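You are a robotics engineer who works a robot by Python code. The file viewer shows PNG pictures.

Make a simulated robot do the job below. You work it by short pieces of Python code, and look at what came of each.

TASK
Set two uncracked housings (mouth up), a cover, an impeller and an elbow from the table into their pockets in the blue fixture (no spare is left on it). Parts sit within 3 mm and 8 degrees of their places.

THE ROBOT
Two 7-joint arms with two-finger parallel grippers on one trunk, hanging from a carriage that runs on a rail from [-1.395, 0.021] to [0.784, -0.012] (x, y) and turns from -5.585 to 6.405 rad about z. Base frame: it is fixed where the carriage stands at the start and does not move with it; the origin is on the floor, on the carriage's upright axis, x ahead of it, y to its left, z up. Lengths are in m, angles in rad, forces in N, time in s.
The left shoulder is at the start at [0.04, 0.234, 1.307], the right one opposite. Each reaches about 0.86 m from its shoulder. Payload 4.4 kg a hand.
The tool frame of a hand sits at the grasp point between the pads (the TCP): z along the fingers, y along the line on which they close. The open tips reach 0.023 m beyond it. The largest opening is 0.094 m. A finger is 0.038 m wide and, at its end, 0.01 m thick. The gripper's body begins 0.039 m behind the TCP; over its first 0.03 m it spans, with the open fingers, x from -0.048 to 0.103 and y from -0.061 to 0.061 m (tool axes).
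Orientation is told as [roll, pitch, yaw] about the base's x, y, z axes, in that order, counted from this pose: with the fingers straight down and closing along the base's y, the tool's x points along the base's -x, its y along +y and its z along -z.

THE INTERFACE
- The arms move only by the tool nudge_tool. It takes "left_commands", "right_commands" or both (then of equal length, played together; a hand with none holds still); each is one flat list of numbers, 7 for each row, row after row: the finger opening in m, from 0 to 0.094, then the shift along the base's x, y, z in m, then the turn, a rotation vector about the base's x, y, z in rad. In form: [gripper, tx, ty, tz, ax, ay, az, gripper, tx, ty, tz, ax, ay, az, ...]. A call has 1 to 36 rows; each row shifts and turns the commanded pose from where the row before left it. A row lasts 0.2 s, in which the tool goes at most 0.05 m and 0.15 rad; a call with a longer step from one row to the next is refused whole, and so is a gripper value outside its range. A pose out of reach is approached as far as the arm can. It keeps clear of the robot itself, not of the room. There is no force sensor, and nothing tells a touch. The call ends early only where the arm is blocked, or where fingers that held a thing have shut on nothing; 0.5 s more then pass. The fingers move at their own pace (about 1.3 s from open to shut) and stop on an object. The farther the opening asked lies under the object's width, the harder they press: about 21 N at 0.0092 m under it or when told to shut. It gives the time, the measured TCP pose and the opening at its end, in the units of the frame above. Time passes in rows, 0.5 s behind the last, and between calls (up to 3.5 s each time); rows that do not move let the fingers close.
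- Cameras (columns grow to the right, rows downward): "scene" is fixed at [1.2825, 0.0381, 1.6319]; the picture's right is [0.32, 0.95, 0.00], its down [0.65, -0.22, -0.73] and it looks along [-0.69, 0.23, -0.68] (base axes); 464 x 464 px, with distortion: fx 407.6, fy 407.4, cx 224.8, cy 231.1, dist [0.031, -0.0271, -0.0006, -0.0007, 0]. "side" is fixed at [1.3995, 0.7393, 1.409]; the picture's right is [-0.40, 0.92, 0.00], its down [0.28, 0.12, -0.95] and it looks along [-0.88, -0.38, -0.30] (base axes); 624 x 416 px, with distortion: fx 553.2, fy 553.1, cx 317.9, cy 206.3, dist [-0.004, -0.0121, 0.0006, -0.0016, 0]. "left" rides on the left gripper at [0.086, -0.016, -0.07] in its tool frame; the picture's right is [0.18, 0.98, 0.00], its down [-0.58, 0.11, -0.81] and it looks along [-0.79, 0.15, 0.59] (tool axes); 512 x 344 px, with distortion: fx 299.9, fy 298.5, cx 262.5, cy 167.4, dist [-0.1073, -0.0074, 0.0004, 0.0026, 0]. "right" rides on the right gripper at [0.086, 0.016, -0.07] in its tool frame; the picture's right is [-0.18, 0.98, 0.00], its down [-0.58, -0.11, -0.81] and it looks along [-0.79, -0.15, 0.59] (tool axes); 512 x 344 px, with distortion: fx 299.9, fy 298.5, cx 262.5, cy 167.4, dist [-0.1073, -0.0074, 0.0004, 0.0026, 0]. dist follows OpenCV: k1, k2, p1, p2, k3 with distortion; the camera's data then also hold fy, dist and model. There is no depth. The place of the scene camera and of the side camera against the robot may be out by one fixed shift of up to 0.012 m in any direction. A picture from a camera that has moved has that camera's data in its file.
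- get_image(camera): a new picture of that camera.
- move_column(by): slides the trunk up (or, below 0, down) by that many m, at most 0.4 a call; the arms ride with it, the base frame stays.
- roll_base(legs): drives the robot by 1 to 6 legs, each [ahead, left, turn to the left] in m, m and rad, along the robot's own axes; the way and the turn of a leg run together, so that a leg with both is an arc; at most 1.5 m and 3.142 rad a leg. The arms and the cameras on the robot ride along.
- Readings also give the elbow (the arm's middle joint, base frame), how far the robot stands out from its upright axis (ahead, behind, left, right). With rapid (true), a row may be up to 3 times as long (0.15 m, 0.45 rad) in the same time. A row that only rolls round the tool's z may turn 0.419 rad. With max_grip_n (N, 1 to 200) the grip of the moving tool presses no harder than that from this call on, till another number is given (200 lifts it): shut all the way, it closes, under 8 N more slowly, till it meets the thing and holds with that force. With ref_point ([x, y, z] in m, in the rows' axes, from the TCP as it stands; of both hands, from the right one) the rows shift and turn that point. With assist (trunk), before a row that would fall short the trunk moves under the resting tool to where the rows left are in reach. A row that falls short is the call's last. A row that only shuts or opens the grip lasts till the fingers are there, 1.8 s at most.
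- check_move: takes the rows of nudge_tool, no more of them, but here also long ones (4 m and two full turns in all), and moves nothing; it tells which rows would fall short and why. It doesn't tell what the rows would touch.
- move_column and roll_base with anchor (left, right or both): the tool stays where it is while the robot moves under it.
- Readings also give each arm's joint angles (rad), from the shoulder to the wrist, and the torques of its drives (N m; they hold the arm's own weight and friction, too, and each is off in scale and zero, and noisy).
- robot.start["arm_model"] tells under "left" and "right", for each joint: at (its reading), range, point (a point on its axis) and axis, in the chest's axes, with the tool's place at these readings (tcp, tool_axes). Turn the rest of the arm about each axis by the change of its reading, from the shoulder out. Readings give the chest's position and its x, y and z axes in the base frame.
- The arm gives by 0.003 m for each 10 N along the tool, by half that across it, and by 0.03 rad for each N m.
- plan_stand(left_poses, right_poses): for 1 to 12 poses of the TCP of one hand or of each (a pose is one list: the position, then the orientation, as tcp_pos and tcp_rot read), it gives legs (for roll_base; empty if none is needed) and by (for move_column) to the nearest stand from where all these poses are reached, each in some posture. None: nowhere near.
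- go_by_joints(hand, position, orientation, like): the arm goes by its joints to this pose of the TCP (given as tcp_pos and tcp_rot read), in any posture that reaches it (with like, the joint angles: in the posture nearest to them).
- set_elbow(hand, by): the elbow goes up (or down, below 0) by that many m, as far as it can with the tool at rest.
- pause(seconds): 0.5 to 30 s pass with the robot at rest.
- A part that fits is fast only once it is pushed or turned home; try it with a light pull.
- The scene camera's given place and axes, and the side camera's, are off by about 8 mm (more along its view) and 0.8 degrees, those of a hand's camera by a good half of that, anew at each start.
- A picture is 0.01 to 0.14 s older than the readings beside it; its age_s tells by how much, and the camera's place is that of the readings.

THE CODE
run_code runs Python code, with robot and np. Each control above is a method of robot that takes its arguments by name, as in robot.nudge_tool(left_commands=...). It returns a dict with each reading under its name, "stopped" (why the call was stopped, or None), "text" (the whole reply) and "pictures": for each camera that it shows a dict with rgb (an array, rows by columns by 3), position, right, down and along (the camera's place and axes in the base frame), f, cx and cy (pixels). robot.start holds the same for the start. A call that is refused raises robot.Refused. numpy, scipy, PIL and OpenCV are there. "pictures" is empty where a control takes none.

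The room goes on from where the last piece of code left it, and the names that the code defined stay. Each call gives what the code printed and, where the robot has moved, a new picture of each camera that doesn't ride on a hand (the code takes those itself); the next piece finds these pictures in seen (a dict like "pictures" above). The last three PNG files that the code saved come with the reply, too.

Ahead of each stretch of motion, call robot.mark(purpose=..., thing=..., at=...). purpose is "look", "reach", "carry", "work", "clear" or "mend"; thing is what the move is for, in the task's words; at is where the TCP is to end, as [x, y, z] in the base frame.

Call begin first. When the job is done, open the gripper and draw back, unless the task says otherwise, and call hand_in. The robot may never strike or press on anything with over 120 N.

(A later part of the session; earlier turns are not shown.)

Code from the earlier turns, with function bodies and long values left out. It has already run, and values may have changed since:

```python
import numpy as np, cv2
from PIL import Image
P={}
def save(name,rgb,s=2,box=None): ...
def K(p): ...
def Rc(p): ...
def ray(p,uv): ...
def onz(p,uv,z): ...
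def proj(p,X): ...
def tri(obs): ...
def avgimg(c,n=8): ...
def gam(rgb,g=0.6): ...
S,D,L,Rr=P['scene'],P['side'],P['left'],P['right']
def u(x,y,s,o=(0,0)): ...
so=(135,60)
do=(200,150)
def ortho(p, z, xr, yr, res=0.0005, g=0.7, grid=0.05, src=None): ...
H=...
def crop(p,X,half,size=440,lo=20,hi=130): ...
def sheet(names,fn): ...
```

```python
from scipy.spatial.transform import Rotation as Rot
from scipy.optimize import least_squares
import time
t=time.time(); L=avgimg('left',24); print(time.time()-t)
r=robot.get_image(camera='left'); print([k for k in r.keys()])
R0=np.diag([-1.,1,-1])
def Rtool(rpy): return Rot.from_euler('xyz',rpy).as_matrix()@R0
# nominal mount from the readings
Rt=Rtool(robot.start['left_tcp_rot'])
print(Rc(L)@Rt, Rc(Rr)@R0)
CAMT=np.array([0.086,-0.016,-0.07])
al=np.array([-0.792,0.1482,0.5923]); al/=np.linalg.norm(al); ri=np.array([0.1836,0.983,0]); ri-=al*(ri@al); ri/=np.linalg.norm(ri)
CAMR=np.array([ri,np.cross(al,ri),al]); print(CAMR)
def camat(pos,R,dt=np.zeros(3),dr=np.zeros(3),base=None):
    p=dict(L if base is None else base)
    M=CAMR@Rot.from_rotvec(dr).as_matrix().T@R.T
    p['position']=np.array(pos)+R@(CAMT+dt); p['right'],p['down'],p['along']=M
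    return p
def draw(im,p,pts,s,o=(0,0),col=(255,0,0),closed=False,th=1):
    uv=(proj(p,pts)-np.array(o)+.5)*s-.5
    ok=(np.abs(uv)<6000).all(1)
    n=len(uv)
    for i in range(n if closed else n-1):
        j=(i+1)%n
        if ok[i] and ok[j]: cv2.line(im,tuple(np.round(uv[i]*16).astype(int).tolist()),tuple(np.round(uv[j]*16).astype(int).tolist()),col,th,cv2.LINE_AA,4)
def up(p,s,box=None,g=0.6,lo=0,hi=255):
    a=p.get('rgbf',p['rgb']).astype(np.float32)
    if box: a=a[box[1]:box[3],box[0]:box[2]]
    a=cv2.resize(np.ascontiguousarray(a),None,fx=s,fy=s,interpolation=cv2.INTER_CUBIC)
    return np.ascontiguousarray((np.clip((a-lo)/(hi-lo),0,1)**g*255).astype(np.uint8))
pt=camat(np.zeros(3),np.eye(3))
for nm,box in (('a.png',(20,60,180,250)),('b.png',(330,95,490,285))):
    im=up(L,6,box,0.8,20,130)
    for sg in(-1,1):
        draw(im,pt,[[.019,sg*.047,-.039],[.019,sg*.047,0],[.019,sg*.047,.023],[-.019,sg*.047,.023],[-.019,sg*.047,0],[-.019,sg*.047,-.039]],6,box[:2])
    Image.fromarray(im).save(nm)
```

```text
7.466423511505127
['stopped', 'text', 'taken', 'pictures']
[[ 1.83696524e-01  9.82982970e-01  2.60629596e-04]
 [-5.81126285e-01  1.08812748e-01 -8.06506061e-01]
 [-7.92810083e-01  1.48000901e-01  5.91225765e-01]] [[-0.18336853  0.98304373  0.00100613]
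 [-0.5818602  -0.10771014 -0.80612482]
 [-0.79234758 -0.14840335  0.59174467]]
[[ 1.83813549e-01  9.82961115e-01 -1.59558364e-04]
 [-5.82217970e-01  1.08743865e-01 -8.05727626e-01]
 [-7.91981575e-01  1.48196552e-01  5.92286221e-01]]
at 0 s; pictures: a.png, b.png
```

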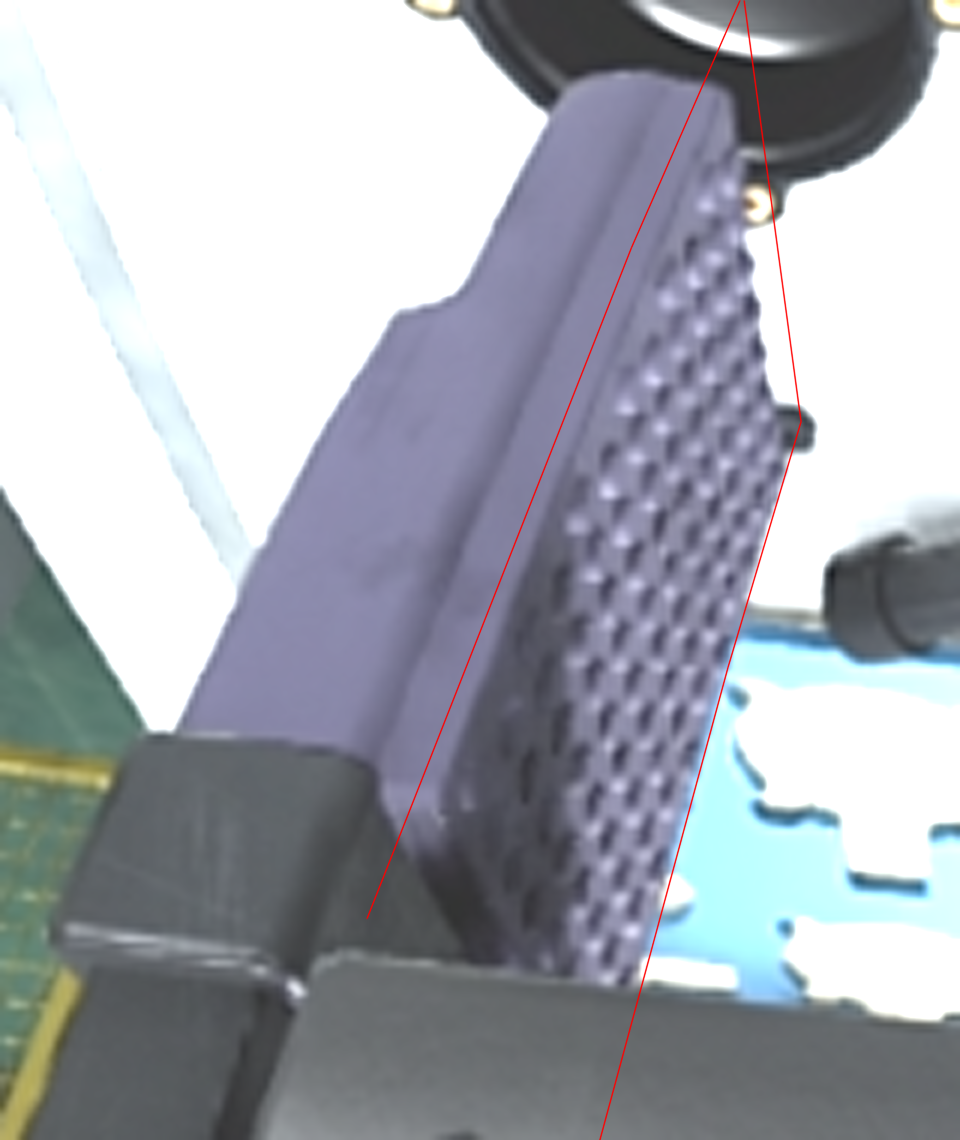

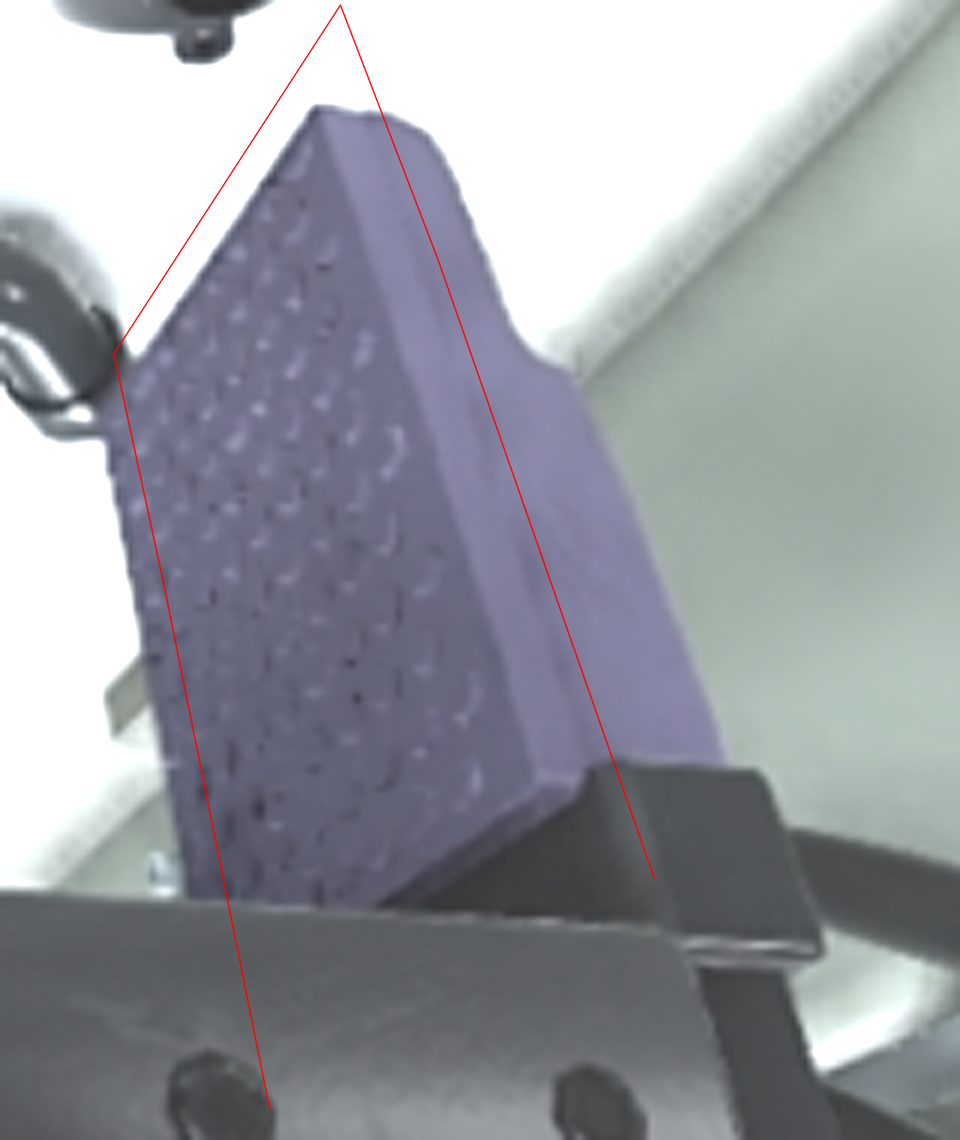

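```python
fo=[((1,-1,1),u(728,92,6,(20,60))),((-1,-1,1),u(790,445,6,(20,60))),((1,-1,0),u(437,812,6,(20,60))),
    ((1,1,1),u(318,106,6,(330,95))),((-1,1,1),u(103,400,6,(330,95))),((1,1,0),u(540,790,6,(330,95)))]
def fres(x,hy=0.0473):
    p=camat(np.zeros(3),np.eye(3),x[:3],x[3:6])
    return np.concatenate([proj(p,[a*x[6],b*hy,0.023 if c else x[7]])[0]-np.array(uv) for (a,b,c),uv in fo]+[x[3:6]/0.005])
s=least_squares(fres,[0,0,0,0,0,0,.019,-.03],x_scale=.001); print(np.round(s.x,4),np.round(s.fun,1))
AM=robot.start['arm_model']['left']
def fk(q,am=AM):
    T=np.eye(4); pts=[]
    for i in range(7):
        a=np.array(am['axis'][i]);a=a/np.linalg.norm(a);pnt=np.array(am['point'][i])
        pts.append(T[:3,:3]@pnt+T[:3,3])
        R=Rot.from_rotvec(a*(q[i]-am['at'][i])).as_matrix()
        M=np.eye(4);M[:3,:3]=R;M[:3,3]=pnt-R@pnt;T=T@M
    return T[:3,:3]@np.array(am['tcp'])+T[:3,3],T[:3,:3]@np.array(am['tool_axes']).T,pts
print(fk(robot.start['left_joint angles'])[0])
# gripper mask in the left camera
gm=np.zeros((344,512),np.uint8)
cv2.fillPoly(gm,[np.array([(115,72),(142,73),(152,134),(126,224),(361,245),(347,161),(383,112),(400,116),(451,222),(512,235),(512,344),(30,344),(22,260),(40,185),(86,112)])],1)
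# inserts of the housings from the scene camera
ins={'H2':[(428,390),(400,455),(527,470),(548,402)],'H3':[(571,306),(558,373),(686,380),(692,318)],'H4':[(287,250),(294,302),(407,299),(400,246)],'H5':[(88,149),(84,193),(193,193),(198,149)],'H1':[(676,545),(640,621),(505,593),(548,518)]}
for k,v in ins.items():
    X=onz(S,[u(a,b,5,so) for a,b in v],1.0425); c=X.mean(0); an=np.arctan2(*(X-c)[:,1::-1].T)
    print(k,np.round(c,3),np.round(np.linalg.norm(X-c,axis=1),3),np.degrees(np.angle(np.exp(4j*an).mean())/4)+45); H[k]=tuple(c[:2])
def vis(pos,yaw,names=('H1','H2','H3','H4')):
    p=camat(pos,Rtool([0,0,np.radians(yaw)]),s.x[:3]); out=[]
    for n in names:
        an=np.linspace(0,2*np.pi,24,endpoint=False)
        X=np.vstack([np.c_[H[n][0]+.04*np.cos(an),H[n][1]+.04*np.sin(an),np.full(24,z)] for z in(1.005,1.045)])
        uv=np.round(proj(p,X)).astype(int); ok=[(0<=a<512 and 0<=b<344 and gm[b,a]==0) for a,b in uv]
        d=p['position'][:2]-np.array(H[n]); out.append((n,round(np.mean(ok),2),int(np.degrees(np.arctan2(d[1],d[0]))%360)))
    print(pos,yaw,out)
for a in [((.33,.47,1.22),0),((.28,.45,1.2),0),((.28,.45,1.17),0),((.28,.42,1.17),-10),((.28,.42,1.17),10),((.27,.40,1.16),20),((.3,.40,1.16),-10),((.27,.38,1.16),-5),((.31,.44,1.13),40),((.32,.45,1.12),68)]: vis(*a)
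```

```text
[ 0.0031  0.0004  0.0032  0.0061 -0.0005 -0.0053  0.0168 -0.0283] [ 0.3 -0.4 -1.2  1.7  0.4  0.  -0.7 -0.9  1.6 -0.7 -0.3  0.2  1.2 -0.1
 -1.1]
[ 0.40665933  0.48791336 -0.05679708]
H2 [0.368 0.359 1.042] [0.048 0.049 0.049 0.049] 59.864294194410164
H3 [0.308 0.472 1.042] [0.054 0.053 0.051 0.05 ] 63.15539623676109
H4 [0.177 0.343 1.042] [0.049 0.046 0.048 0.048] 76.23329384929099
H5 [-0.002  0.255  1.042] [0.05  0.047 0.049 0.048] 73.3379322160816
H1 [0.51  0.371 1.042] [0.048 0.048 0.048 0.049] 51.61107321270672
(0.33, 0.47, 1.22) 0 [('H1', np.float64(0.56), 162), ('H2', np.float64(0.5), 143), ('H3', np.float64(0.08), 194), ('H4', np.float64(0.0), 60)]
(0.28, 0.45, 1.2) 0 [('H1', np.float64(0.77), 168), ('H2', np.float64(0.88), 156), ('H3', np.float64(0.67), 197), ('H4', np.float64(0.0), 81)]
(0.28, 0.45, 1.17) 0 [('H1', np.float64(0.75), 168), ('H2', np.float64(0.81), 156), ('H3', np.float64(0.83), 197), ('H4', np.float64(0.0), 81)]
(0.28, 0.42, 1.17) -10 [('H1', np.float64(1.0), 171), ('H2', np.float64(0.92), 161), ('H3', np.float64(0.77), 203), ('H4', np.float64(0.0), 80)]
(0.28, 0.42, 1.17) 10 [('H1', np.float64(0.67), 176), ('H2', np.float64(0.85), 170), ('H3', np.float64(0.92), 215), ('H4', np.float64(0.0), 68)]
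(0.27, 0.4, 1.16) 20 [('H1', np.float64(0.46), 182), ('H2', np.float64(0.81), 181), ('H3', np.float64(1.0), 224), ('H4', np.float64(0.0), 39)]
(0.3, 0.4, 1.16) -10 [('H1', np.float64(1.0), 174), ('H2', np.float64(1.0), 165), ('H3', np.float64(0.62), 215), ('H4', np.float64(0.0), 60)]
(0.27, 0.38, 1.16) -5 [('H1', np.float64(1.0), 179), ('H2', np.float64(1.0), 176), ('H3', np.float64(0.98), 217), ('H4', np.float64(0.0), 83)]
(0.31, 0.44, 1.13) 40 [('H1', np.float64(0.69), 180), ('H2', np.float64(0.46), 174), ('H3', np.float64(0.9), 240), ('H4', np.float64(0.0), 20)]
(0.32, 0.45, 1.12) 68 [('H1', np.float64(0.08), 182), ('H2', np.float64(0.0), 177), ('H3', np.float64(0.9), 266), ('H4', np.float64(0.0), 8)]
at 0 s; pictures: none, as the robot has not moved
```

```python
FING=s.x.copy()
cmd=dict(pos=np.array([0.4066,0.4874,1.2505]),yaw=0.0,g=0.094)
last=robot.start
SH=[]
def plan(wps,vmax=0.04,wmax=0.13,blend=0.03,start=None,nmin=2):
    # wps: list of (x,y,z,yaw_deg,opening); corners are rounded, speed eases in and out
    c=start or cmd
    W=np.array([[*c['pos'],np.radians(c['yaw']),c['g']]]+[[w[0],w[1],w[2],np.radians(w[3]),w[4]] for w in wps])
    def cost(d): return np.maximum(np.linalg.norm(d[...,:3],axis=-1)/vmax,np.abs(d[...,3])/wmax)
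    pts=[W[0]]
    for i in range(1,len(W)-1):
        a,b,cc=W[i-1],W[i],W[i+1]
        fa=min(.5,blend/vmax/max(cost(b-a),1e-9)); fc=min(.5,blend/vmax/max(cost(cc-b),1e-9))
        p0=b+(a-b)*fa; p2=b+(cc-b)*fc
        for t in np.linspace(0,1,12): pts.append((1-t)**2*p0+2*t*(1-t)*b+t*t*p2)
    pts.append(W[-1]); pts=np.array(pts)
    sc=np.r_[0,np.cumsum(cost(np.diff(pts,axis=0))+1e-9)]
    n=nmin
    while True:
        k=np.arange(n); w=np.minimum(1,np.minimum(k+0.8,n-k-0.35)/2.3)
        if w.sum()>=sc[-1]: break
        n+=1
    ss=np.r_[0,np.cumsum(w)]/w.sum()*sc[-1]
    Q=np.array([np.interp(ss,sc,pts[:,j]) for j in range(5)]).T
    d=np.diff(Q,axis=0)
    return np.c_[np.clip(Q[1:,4],0,0.094),d[:,:3],np.zeros((n,2)),d[:,3]]
def show(r):
    print({k:r[k] for k in('stopped','clock','left_tcp_pos','left_tcp_rot','left_opening','left_joint angles','left_joint torques','left_elbow','robot x, y, heading','chest position') if k in r})
def go(wps,extra=None,kw={},**pk):
    global last
    rows=plan(wps,**pk)
    if extra is not None: rows=np.vstack([rows,extra])
    r=robot.nudge_tool(left_commands=[float(v) for v in rows.ravel()],**kw); last=r
    cmd['pos']=np.array(wps[-1][:3],float);cmd['yaw']=wps[-1][3];cmd['g']=float(rows[-1,0])
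    show(r); print('rows',len(rows),'err mm',np.round((np.array(r['left_tcp_pos'])-cmd['pos'])*1000,1),'yaw',np.degrees(r['left_tcp_rot'][2]))
    return r
def chk(wps,**pk):
    rows=plan(wps,**pk); r=robot.check_move(left_commands=[float(v) for v in rows.ravel()]); print(len(rows),r['text']); return r
def shot(name,n=12):
    p=avgimg('left',n); p['name']=name; p['cmd']=(cmd['pos'].copy(),cmd['yaw']); p['rd']={k:v for k,v in last.items() if k not in('pictures','text','arm_model')}
    SH.append(p); return p
L['name']='start';L['cmd']=(cmd['pos'].copy(),0.);L['rd']={k:v for k,v in last.items() if k not in('pictures','text','arm_model')};SH.append(L)
w=[(0.275,0.385,1.16,0,0.094)]
r=chk(w)
```

```text
7 every row is in reach
at 0 s; pictures: scene, side
```

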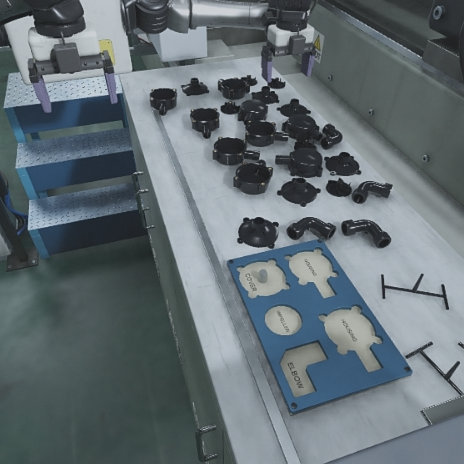

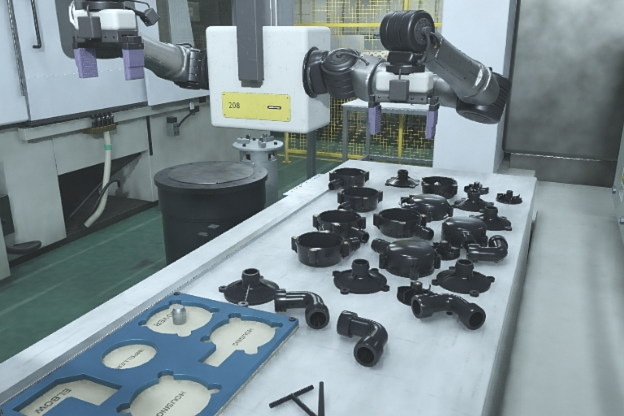

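```python
robot.mark(purpose='look',thing='uncracked housings',at=[0.275,0.385,1.16])
go(w)
p1=shot('look1',16)
print(p1['position'],p1['along'])
Image.fromarray(up(p1,3,(0,0,512,260),0.7)).save('a.png')
Image.fromarray(np.hstack([crop(p1,[*H[n],1.025],0.07,500,10,150) for n in('H1','H2','H3')])).save('b.png')
```

```text
{'stopped': None, 'clock': 1.9, 'left_tcp_pos': [0.2767, 0.3866, 1.1594], 'left_tcp_rot': [0.002, 0.002, 0.0], 'left_opening': 0.0938, 'left_joint angles': [0.763, 1.703, -0.752, 2.512, 1.637, -1.503, 0.846], 'left_joint torques': [6.15, 10.52, 6.39, 0.21, 0.08, -0.18, 0.03], 'left_elbow': [0.0394, 0.6083, 1.3387], 'robot x, y, heading': [-0.0, 0.0023, 0.001], 'chest position': [-0.0017, -0.0001, 1.3069]}
rows 7 err mm [ 1.7  1.6 -0.6] yaw 0.0
[0.1902 0.3699 1.2295] [ 0.7923  0.15   -0.5915]
at 2 s; pictures: scene, side, a.png, b.png
```

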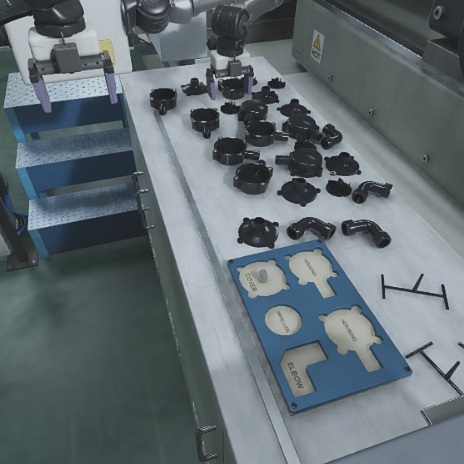

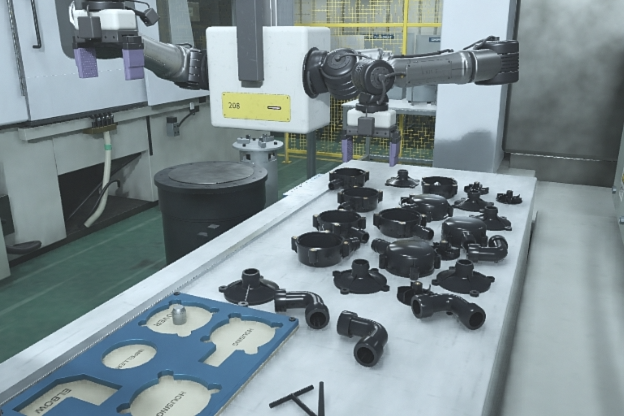

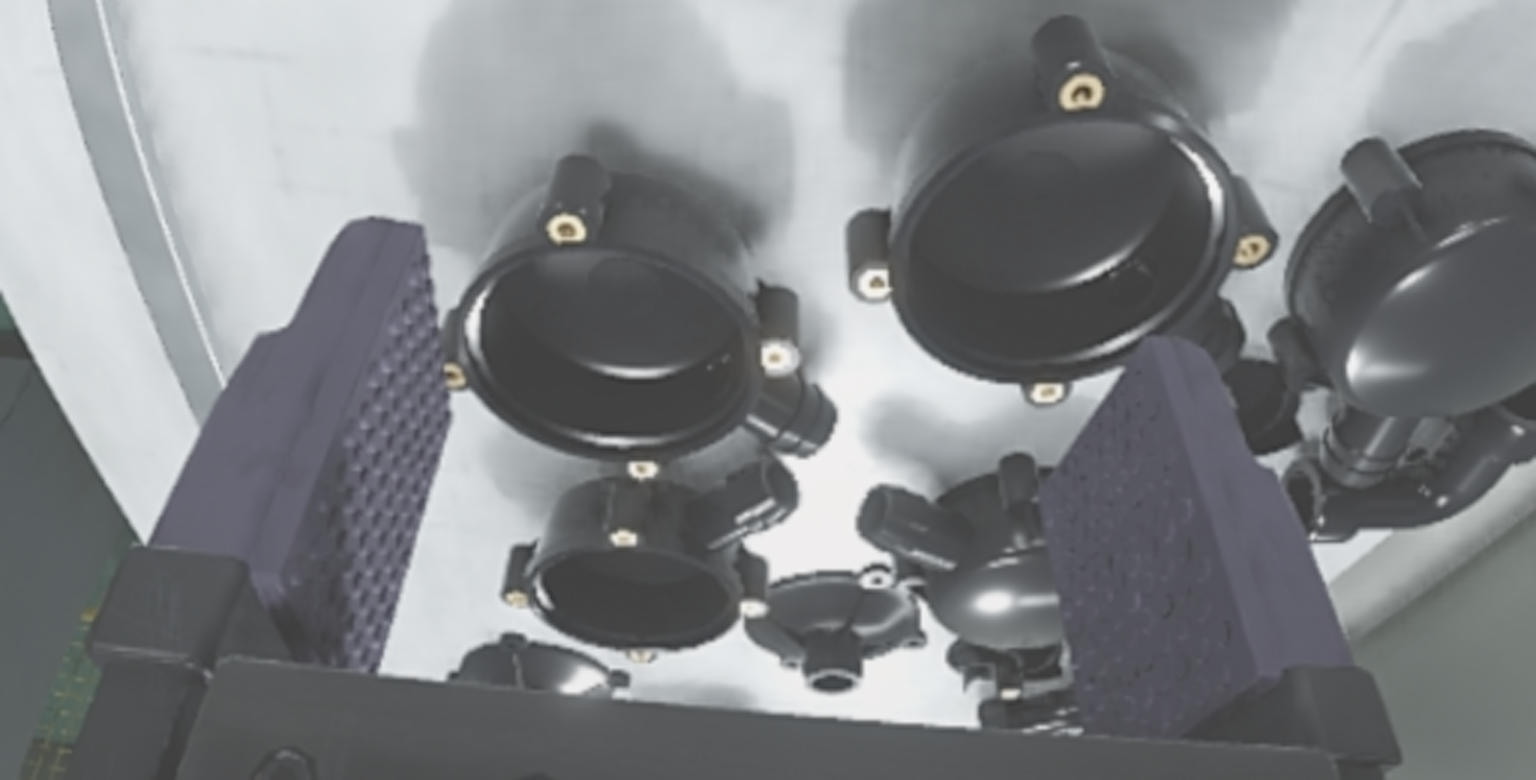

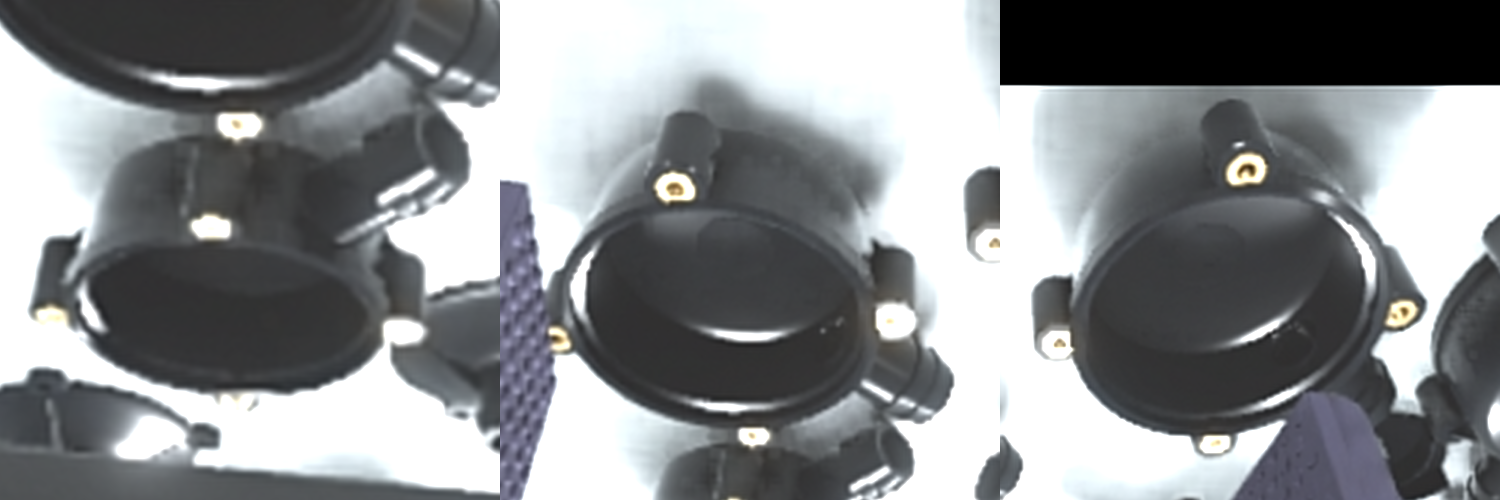

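```python
print('crack',tri([(S,u(463,500,5,so)),(D,u(488,308,4,do))]))
w=[(0.275,0.488,1.115,0,0.094)]
robot.mark(purpose='reach',thing='first uncracked housing',at=[0.312,0.472,1.04])
go(w)
p2=shot('look2',16)
Image.fromarray(up(p2,3,(0,0,512,260),0.7)).save('a.png')
Image.fromarray(np.hstack([crop(p2,[*H[n],1.025],0.07,700,10,150) for n in('H3','H2')])).save('b.png')
```

```text
crack (array([0.42773922, 0.33099463, 1.03705924]), [array([-0.2,  0.9]), array([ 0.6, -1.1])])
{'stopped': None, 'clock': 3.5, 'left_tcp_pos': [0.2743, 0.4888, 1.1153], 'left_tcp_rot': [0.0, 0.002, 0.0], 'left_opening': 0.0938, 'left_joint angles': [0.693, 1.913, -0.99, 2.295, 1.597, -1.201, 0.461], 'left_joint torques': [3.81, 13.01, 6.86, 0.28, -0.11, -0.22, 0.04], 'left_elbow': [-0.0103, 0.598, 1.3949], 'robot x, y, heading': [-0.0, 0.0023, 0.001], 'chest position': [-0.0017, -0.0001, 1.3069]}
rows 5 err mm [-0.7  0.8  0.3] yaw 0.0
at 3 s; pictures: scene, side, a.png, b.png
```

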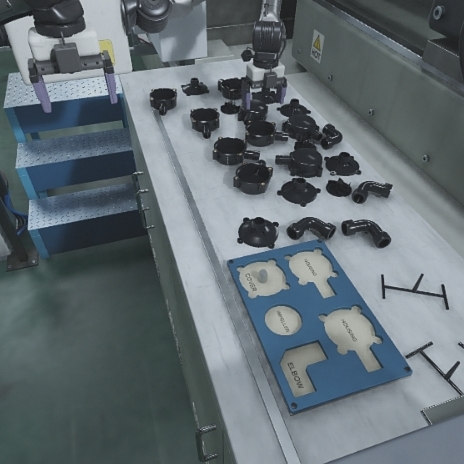

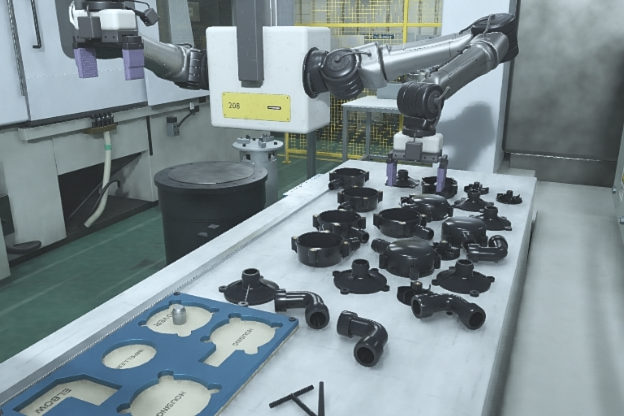

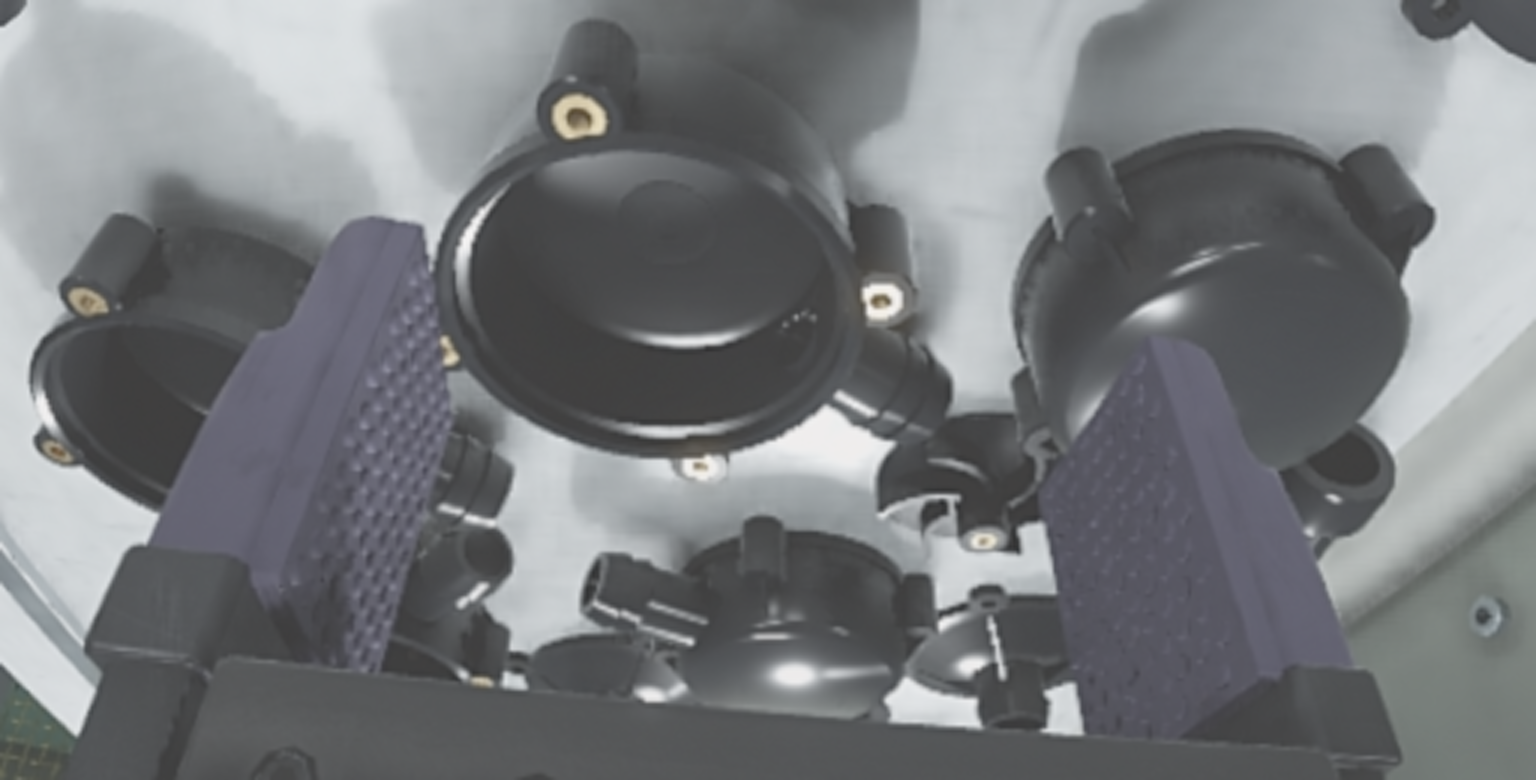

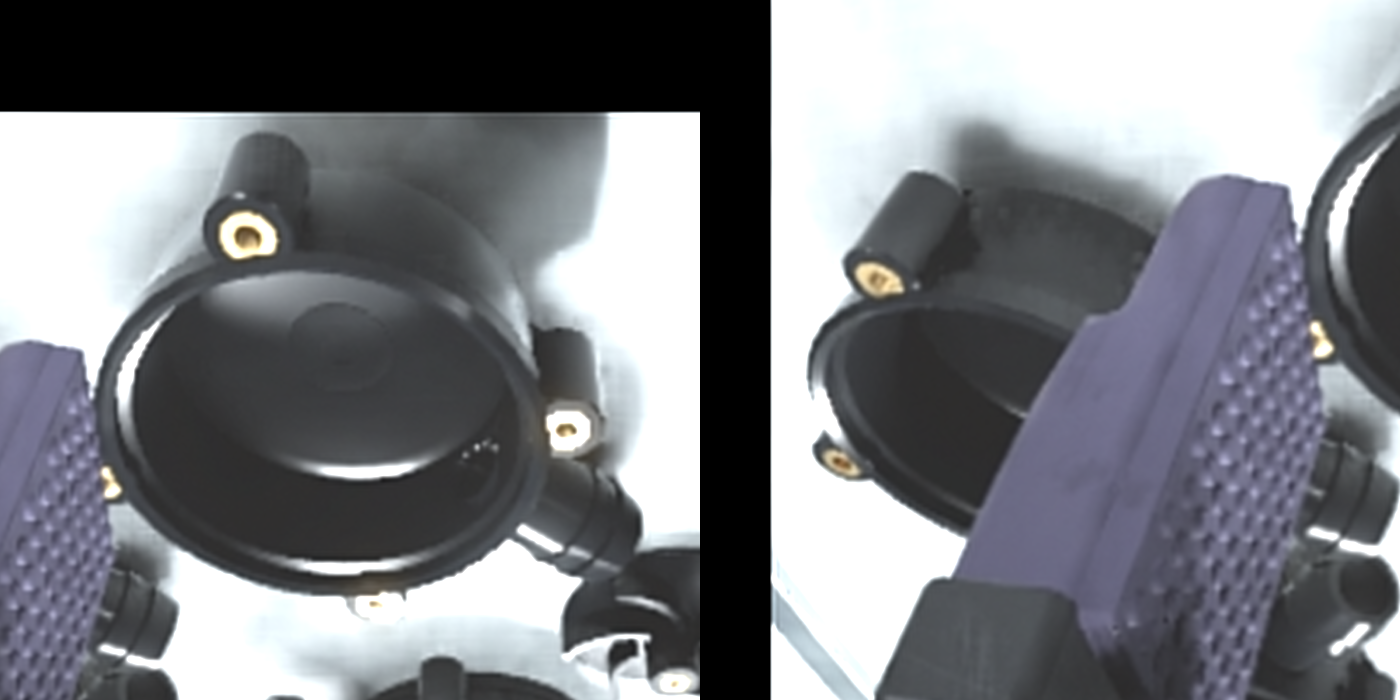

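```python
def poses(p):
    rd=p['rd']; out=[]
    out.append((p['cmd'][0],Rtool([0,0,np.radians(p['cmd'][1])])))
    out.append((np.array(rd['left_tcp_pos']),Rtool(rd['left_tcp_rot'])))
    R=Rc(p).T@CAMR; out.append((np.array(p['position'])-R@CAMT,R))
    t,R,_=fk(rd['left_joint angles']); out.append((t+np.array(rd['chest position']),R))
    return out
def fuse(p,verbose=True):
    o=poses(p); t0,Rb=o[0]
    dts=np.array([a-t0 for a,b in o]); drs=np.array([Rot.from_matrix(b@Rb.T).as_rotvec() for a,b in o])
    if verbose: print(p['name'],np.round(dts[1:]*1000,1).tolist(),np.round(drs[1:]*1000,1).tolist())
    wt=np.array([1,1,1,.4]);wr=np.array([.5,1,1,.5])
    p['T']=(t0+wt@dts/wt.sum(),Rot.from_rotvec(wr@drs/wr.sum()).as_matrix()@Rb)
for p in SH: fuse(p)
def brass(p,uv,rad):
    a=p['rgbf']; x0,y0=uv
    for it in range(3):
        ys,xs=np.mgrid[max(0,int(y0-rad-1)):int(y0+rad+2),max(0,int(x0-rad-1)):int(x0+rad+2)]
        v=a[ys,xs]; m=((xs-x0)**2+(ys-y0)**2<rad**2)
        w=np.clip((v[...,0]-v[...,2]-4)/20,0,1)*m
        x0,y0=(w*xs).sum()/w.sum(),(w*ys).sum()/w.sum()
    return (x0,y0)
S['name']='S';D['name']='D'
VIEW={'S':S,'D':D,'start':L,'look1':p1,'look2':p2}
OBS=[] # view, point name, uv, sigma
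def addo(v,n,uv,sig=.6): OBS.append((v,n,np.array(uv,float),sig))
# insert k is at spout angle +45+90k
for n,k,xy in [('H1',3,(676,545)),('H1',2,(640,621)),('H1',1,(505,593)),('H1',0,(548,518)),('H2',1,(428,390)),('H2',2,(400,455)),('H2',3,(527,470)),('H3',1,(571,306)),('H3',2,(558,373)),('H3',3,(686,380)),('H3',0,(692,318))]: addo('S',(n,k),u(*xy,5,so),.6)
for n,k,xy in [('H1',3,(585,373)),('H1',2,(452,398)),('H1',1,(378,351)),('H1',0,(510,327)),('H2',3,(545,298)),('H3',3,(808,289)),('H3',0,(893,262))]: addo('D',(n,k),u(*xy,4,do),.7)
for n,k,xy in [('H1',0,(239,78)),('H1',1,(82,291)),('H1',3,(522,299))]: addo('start',(n,k),u(*xy,5,(75,0)),.5)
for n,k,xy in [('H3',1,(1081,92)),('H3',2,(876,283)),('H3',3,(1046,392)),('H3',0,(1251,248)),('H2',1,(566,228)),('H2',2,(451,375)),('H2',3,(642,468)),('H2',0,(775,356)),('H1',0,(623,538)),('H1',1,(516,598)),('H1',2,(641,655)),('H1',3,(750,607))]: addo('look1',(n,k),u(*xy,3),.5)
for n,k,xy in [('H3',1,(579,115)),('H3',3,(700,466)),('H3',0,(881,299)),('H2',1,(88,300)),('H2',2,(57,451))]: addo('look2',(n,k),u(*xy,3),.5)
for v,n,xy in [('S','scA',u(692,785,3)),('D','scA',u(708,94,4,(0,270))),('S','scB',u(959,722,3)),('D','scB',u(1168,196,4,(0,270))),('start','scB',u(485,704,4,(70,0))),
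  ('S','C1',u(620,803,5,so)),('D','C1',u(203,486,4,do)),('S','C2',u(829,602,5,so)),('D','C2',u(642,447,4,do)),('start','C2',u(608,444,4,(70,0))),('look1','C2',u(833,679,3)),
  ('S','C3',u(1048,473,5,so)),('D','C3',u(1058,448,4,do)),('start','C3',u(1187,360,4,(70,0))),
  ('D','I1',u(868,532,4,do)),('start','I1',u(906,508,4,(70,0))),('look1','I1',u(1010,693,3)),('look2','I2',u(984,540,3)),('D','I2',u(974,367,4,do)),('S','I2',u(858,403,5,so))]: addo(v,n,xy,.7)
PAR={'mount':np.zeros(6),'camS':np.zeros(6),'camD':np.zeros(6),'hz':np.array([.048,1.045]),'fing':np.array([.017,-.028]),
     'H1':np.array([.519,.368,np.radians(142)]),'H2':np.array([.38,.355,np.radians(60)]),'H3':np.array([.32,.47,np.radians(63)])}
PRI={'mount':np.r_[[.003]*3,[.005]*3],'camS':np.r_[[.008]*3,[.01]*3],'camD':np.r_[[.008]*3,[.01]*3]}
def getcam(v,Q=None):
    Q=Q or PAR; p=VIEW[v]
    if 'T' not in p:
        x=Q['cam'+v[0]]; q=dict(p); q['position']=p['position']+x[:3]; q['right'],q['down'],q['along']=Rc(p)@Rot.from_rotvec(x[3:]).as_matrix().T; return q
    x=Q.get('v_'+v,np.zeros(6))
    return camat(p['T'][0]+x[:3],Rot.from_rotvec(x[3:]).as_matrix()@p['T'][1],Q['mount'][:3],Q['mount'][3:],p)
def getpt(n,Q):
    if isinstance(n,tuple):
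        h=Q[n[0]]; a=h[2]+np.pi/4+n[1]*np.pi/2; r,z=Q['hz']; return np.array([h[0]+r*np.cos(a),h[1]+r*np.sin(a),z])
    return Q[n]
EXTRA={}
def ba(verbose=True,free=None):
    for v,p in VIEW.items():
        if 'T' in p and 'v_'+v not in PAR: PAR['v_'+v]=np.zeros(6); PRI['v_'+v]=np.r_[[.0005]*3,[.0012]*3]
    for v,n,uv,sg in OBS:
        if not isinstance(n,tuple) and n not in PAR: PAR[n]=tri([(getcam(a),c) for a,b,c,_ in OBS if b==n])[0]
    keys=list(free or PAR); idx=np.cumsum([0]+[len(PAR[k]) for k in keys])
    def un(x): Q=dict(PAR); Q.update({k:x[idx[i]:idx[i+1]] for i,k in enumerate(keys)}); return Q
    def f(x):
        Q=un(x); C={v:getcam(v,Q) for v in VIEW}; r=[]
        for v in VIEW:
            o=[a for a in OBS if a[0]==v]
            if o: r.append(((proj(C[v],[getpt(a[1],Q) for a in o])-np.array([a[2] for a in o]))/np.array([a[3] for a in o])[:,None]).ravel())
        for k in PRI: r.append(Q[k]/PRI[k])
        r.append(fres(np.r_[Q['mount'],Q['fing']])[:12]/2.0)
        for e in EXTRA.values(): r.append(e(Q,C))
        return np.concatenate(r)
    s=least_squares(f,np.concatenate([PAR[k] for k in keys]),x_scale=.001,loss='soft_l1',f_scale=2.5,max_nfev=25)
    PAR.update(un(s.x)); sd=np.sqrt(np.diag(np.linalg.pinv(s.jac.T@s.jac)))
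    if verbose:
        print('rms',np.sqrt((s.fun**2).mean()))
        for i,k in enumerate(keys):
            if not k.startswith('v_'): print(k,np.round(PAR[k],4),np.round(sd[idx[i]:idx[i+1]]*1000,1))
        for v,n,uv,sg in OBS:
            e=proj(getcam(v),getpt(n,PAR))[0]-uv
            if np.abs(e).max()>2*sg: print('  out',v,n,np.round(e,1))
np.set_printoptions(suppress=True,linewidth=160)
ba()
```

```text
start [[-0.5, 0.1, 0.2], [1.1, 0.8, -2.4], [-0.5, 0.1, -1.4]] [[0.0, 2.0, 0.0], [-0.2, 0.6, -0.1], [1.1, 2.0, 0.6]]
look1 [[1.7, 1.6, -0.6], [1.2, 1.1, -0.4], [-1.0, 0.5, 1.1]] [[2.0, 2.0, -0.0], [1.6, -0.7, 1.0], [1.8, -1.7, -2.2]]
look2 [[-0.7, 0.8, 0.3], [-0.6, 1.8, 0.7], [-2.2, 0.9, 1.4]] [[0.0, 2.0, 0.0], [-0.9, 0.9, -0.2], [0.2, 0.9, 0.8]]
rms 0.47497579003389134
mount [ 0.003   0.0001  0.0031  0.0057  0.0002 -0.0083] [0.8 0.5 0.8 2.2 2.8 3.2]
camS [ 0.0116 -0.0038  0.0041  0.0019 -0.0067  0.0029] [4.8 5.  5.4 5.3 4.3 4.1]
camD [ 0.0055  0.0006  0.0044  0.0013 -0.0068 -0.0063] [4.7 4.7 4.7 5.2 4.1 3.9]
hz [0.0491 1.0389] [0.2 1.1]
fing [ 0.0168 -0.0283] [0.6 0.8]
H1 [0.5194 0.3685 2.4824] [1.4 0.9 5.9]
H2 [0.3802 0.3538 1.0503] [1.1 0.7 5.1]
H3 [0.3191 0.4683 1.1196] [0.9 0.6 4.4]
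scA [0.7627 0.2253 1.0147] [3.  2.2 2.4]
scB [0.7661 0.4282 1.0154] [2.4 1.7 1.7]
C1 [0.6867 0.3166 1.037 ] [2.9 1.8 2.1]
C2 [0.5807 0.469  1.0366] [1.8 1.1 1.4]
C3 [0.5131 0.6319 1.037 ] [1.6 1.3 1.7]
I1 [0.6014 0.5721 1.0255] [2.  1.4 1.6]
I2 [0.4017 0.5765 1.0253] [1.7 1.1 1.4]
at 3 s; pictures: none, as the robot has not moved
```

```python
def circ(c,r,z,n=72,a0=0,a1=2*np.pi):
    a=np.linspace(a0,a1,n); return np.c_[c[0]+r*np.cos(a),c[1]+r*np.sin(a),np.full(n,z)]
def drawH(im,p,h,s,o=(0,0),zt=None,zb=0.999,R=0.042):
    zt=zt or PAR['hz'][1]
    draw(im,p,circ(h,R,zt),s,o); draw(im,p,circ(h,R-.001,zb),s,o,(0,255,0))
    for k in range(4):
        a=h[2]+np.pi/4+k*np.pi/2; draw(im,p,circ((h[0]+PAR['hz'][0]*np.cos(a),h[1]+PAR['hz'][0]*np.sin(a)),.006,zt,24),s,o)
box=(135,0,325,170)
im=up(p2,6,box,0.7,10,200); drawH(im,getcam('look2'),PAR['H3'],6,box[:2]); Image.fromarray(im).save('a.png')
box=(280,195,445,275)
im=up(D,8,box,0.7,10,255)
for n in('H1','H3'): drawH(im,getcam('D'),PAR[n],8,box[:2])
Image.fromarray(im).save('b.png')
box=(135,0,440,230)
im=up(p1,4,box,0.7,10,200)
for n in('H1','H2','H3'): drawH(im,getcam('look1'),PAR[n],4,box[:2])
Image.fromarray(im).save('c.png')
```

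```text
at 3 s; pictures: a.png, b.png, c.png
```

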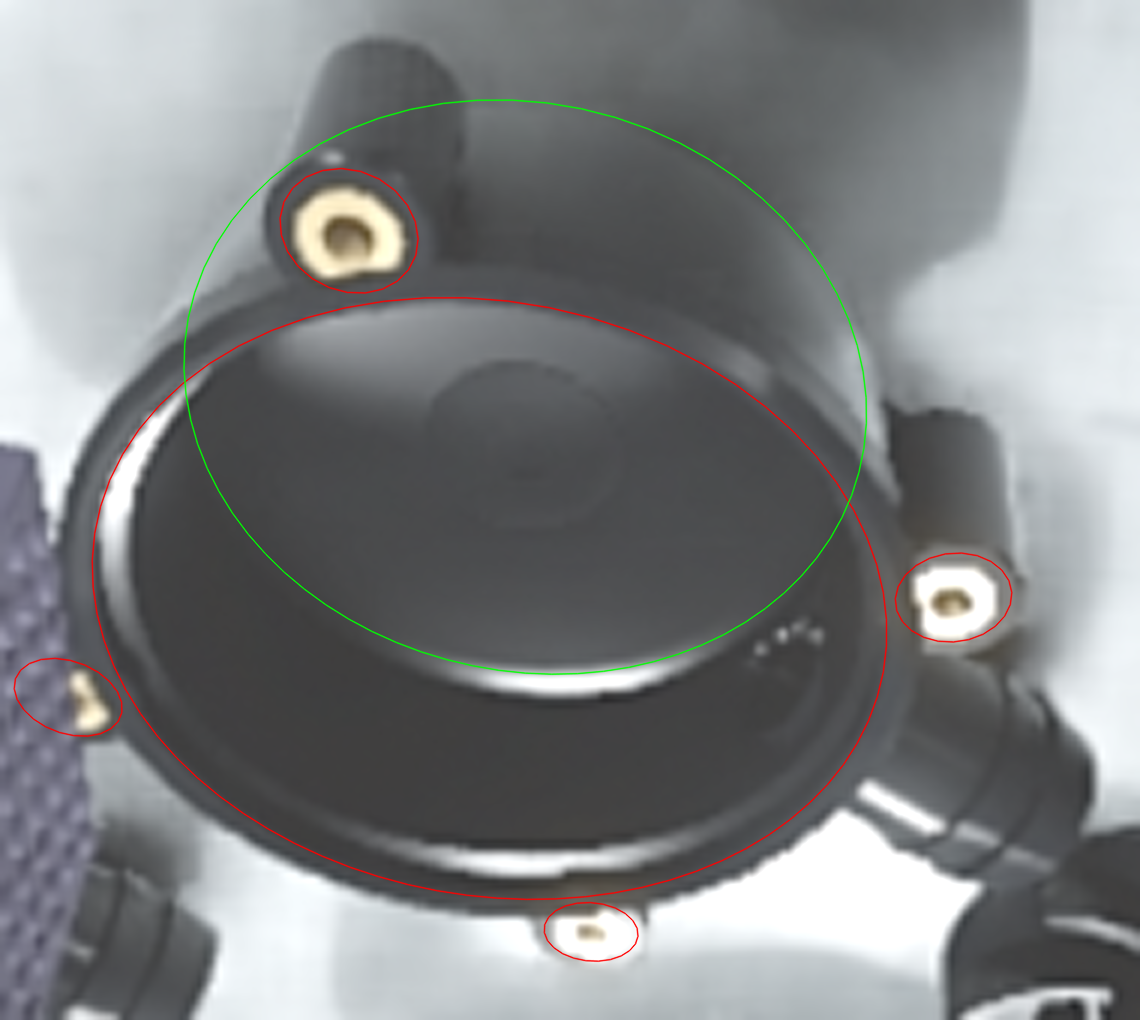

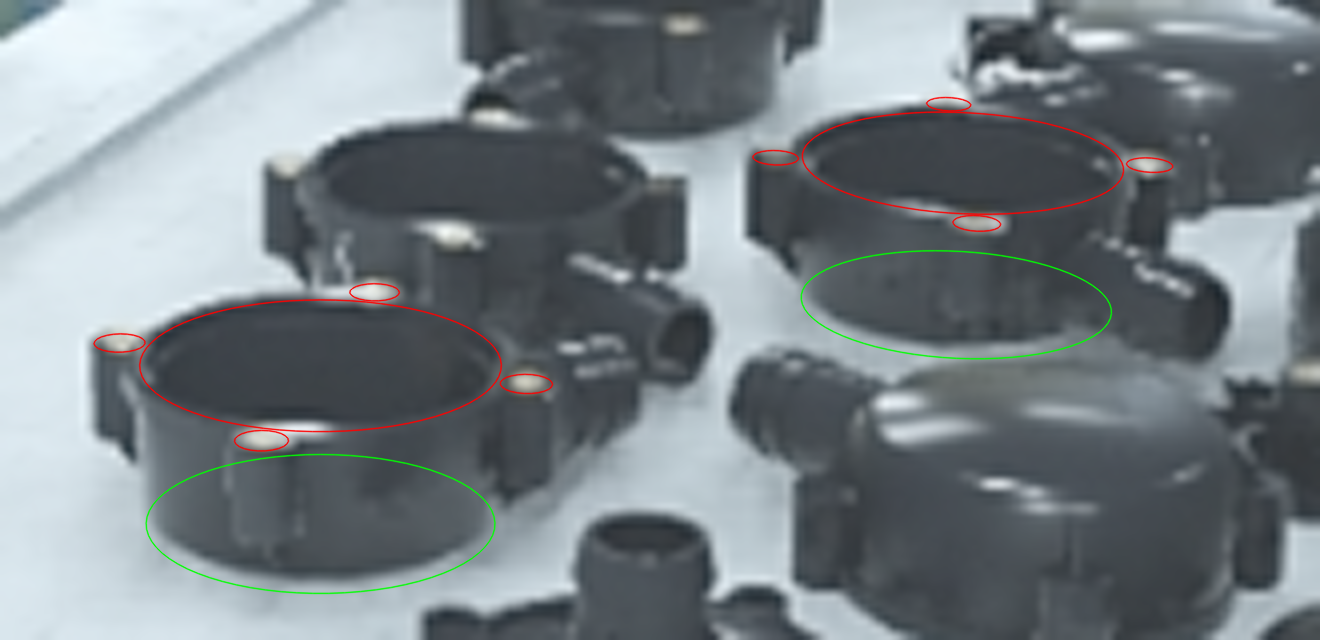

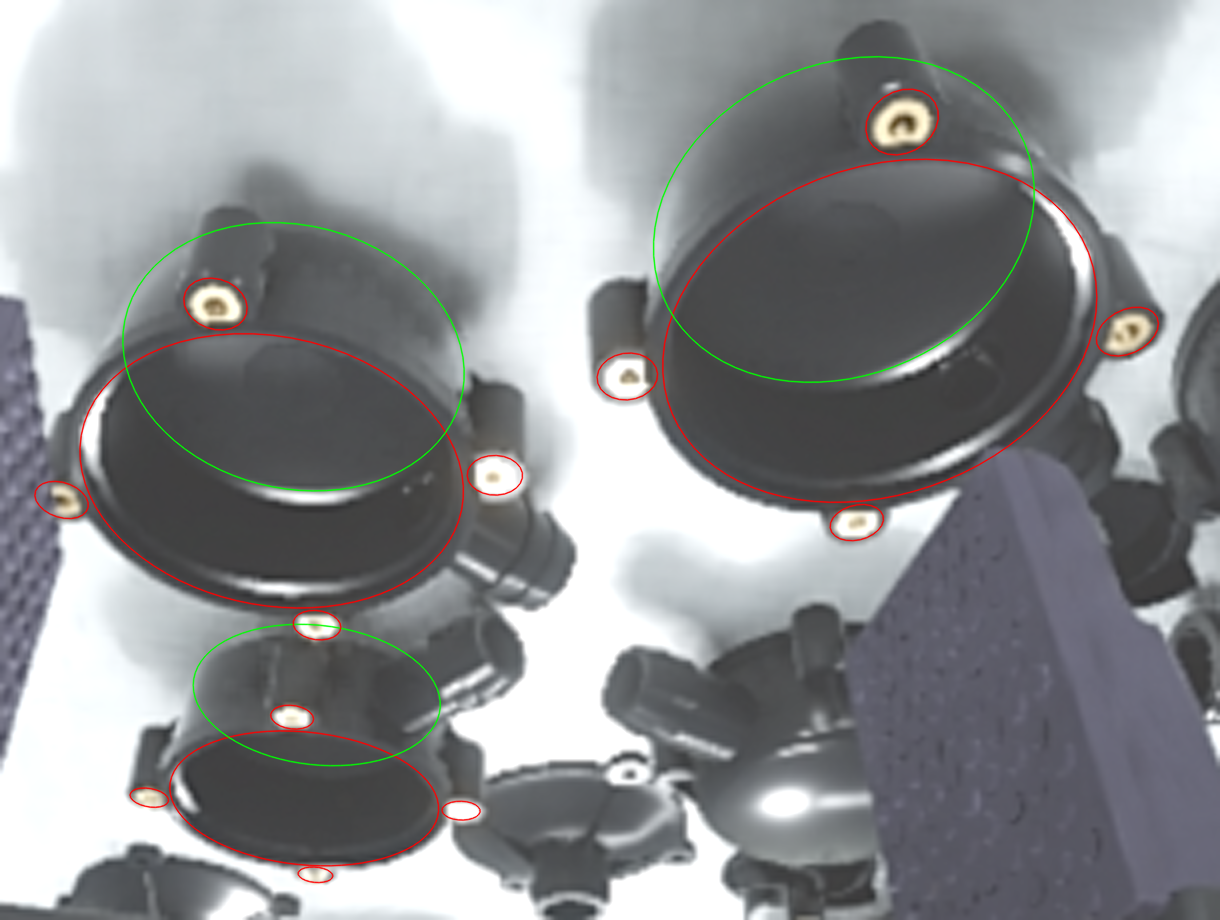

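```python
from scipy.ndimage import map_coordinates, gaussian_filter1d
def edges(p,cam,X,N,rng=4,chan=None,sign=0,minc=4,mask=None):
    # X: model points, N: outward 3D normals; returns edge pixels, image normals, validity
    a=p['rgbf'].mean(2) if chan is None else chan
    uv=proj(cam,X); T=np.cross([0,0,1.],N); t=proj(cam,X+T*1e-4)-uv; t/=np.linalg.norm(t,axis=1,keepdims=True)+1e-12
    n=np.c_[t[:,1],-t[:,0]]; n*=np.sign(((proj(cam,X+N*1e-4)-uv)*n).sum(1))[:,None]
    ds=np.arange(-rng,rng+.01,.1); pr=0
    for o in(-.7,0,.7):
        q=uv[:,None]+ds[None,:,None]*n[:,None]+o*t[:,None]; pr=pr+map_coordinates(a,[q[...,1],q[...,0]],order=3,mode='nearest')/3
    g=gaussian_filter1d(pr,4,axis=1,order=1,mode='nearest')*10; g=np.abs(g) if sign==0 else g*sign
    i=g.argmax(1); e=uv+ds[i][:,None]*n; h,w=a.shape
    ok=(g.max(1)>minc)&(i>3)&(i<len(ds)-4)&(e[:,0]>2)&(e[:,1]>2)&(e[:,0]<w-3)&(e[:,1]<h-3)
    if mask is not None:
        ei=np.clip(np.round(e).astype(int),0,[w-1,h-1]); ok&=mask[ei[:,1],ei[:,0]]==0
    return e,n,ok
gmd=cv2.dilate(gm,np.ones((9,9),np.uint8))
def fitcirc(X):
    s=least_squares(lambda x:np.linalg.norm(X[:,:2]-x[:2],axis=1)-x[2],[*X.mean(0)[:2],.04],loss='soft_l1',f_scale=.0003); return np.round(s.x,4),round(np.std(s.fun)*1000,2),len(X)
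for v in('look1','look2'):
    h=PAR['H3']; a=np.linspace(-1.9,1.9,120); a=a[np.abs(((a-h[2])%(np.pi/2))-np.pi/4)>.22]
    N=np.c_[np.cos(a),np.sin(a),0*a]; X=np.array([h[0],h[1],1.039])+.045*N
    e,n,ok=edges(VIEW[v],getcam(v),X,N,3,sign=1,minc=20,mask=gmd)
    Y=onz(getcam(v),e[ok],1.0393); print(v,fitcirc(Y),np.round(np.linalg.norm(Y[:,:2]-h[:2],axis=1)[::4]*1000,1))
def fingers(pos,yaw,g=0.094,z=.023,th=.014):
    R=Rtool([0,0,np.radians(yaw)])
    return [np.array(pos)+np.array([[.019,sg*g/2,z],[-.019,sg*g/2,z],[-.019,sg*(g/2+th),z],[.019,sg*(g/2+th),z]])@R.T for sg in(-1,1)]
for v,box,fn in(('S',(215,90,330,175),'a.png'),('D',(340,180,480,260),'b.png')):
    im=up(VIEW[v],10,box,0.8,15,180)
    for f in fingers([.3191,.4683,1.045],64): draw(im,getcam(v),f,10,box[:2],closed=True)
    draw(im,getcam(v),circ((.2,.5),.042,1.035),10,box[:2],(0,255,0))
    Image.fromarray(im).save(fn)
```

```text
look1 (array([0.3188, 0.4683, 0.0456]), np.float64(0.13), 51) [45.8 45.7 45.5 45.4 45.4 45.3 45.3 45.3 45.4 45.4 45.3 45.1 45.8]
look2 (array([0.3188, 0.4681, 0.0456]), np.float64(0.15), 60) [45.6 45.7 45.6 45.4 45.6 45.3 45.2 45.7 45.7 45.2 45.1 45.6 45.1 45.3 45.5]
at 3 s; pictures: a.png, b.png
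```

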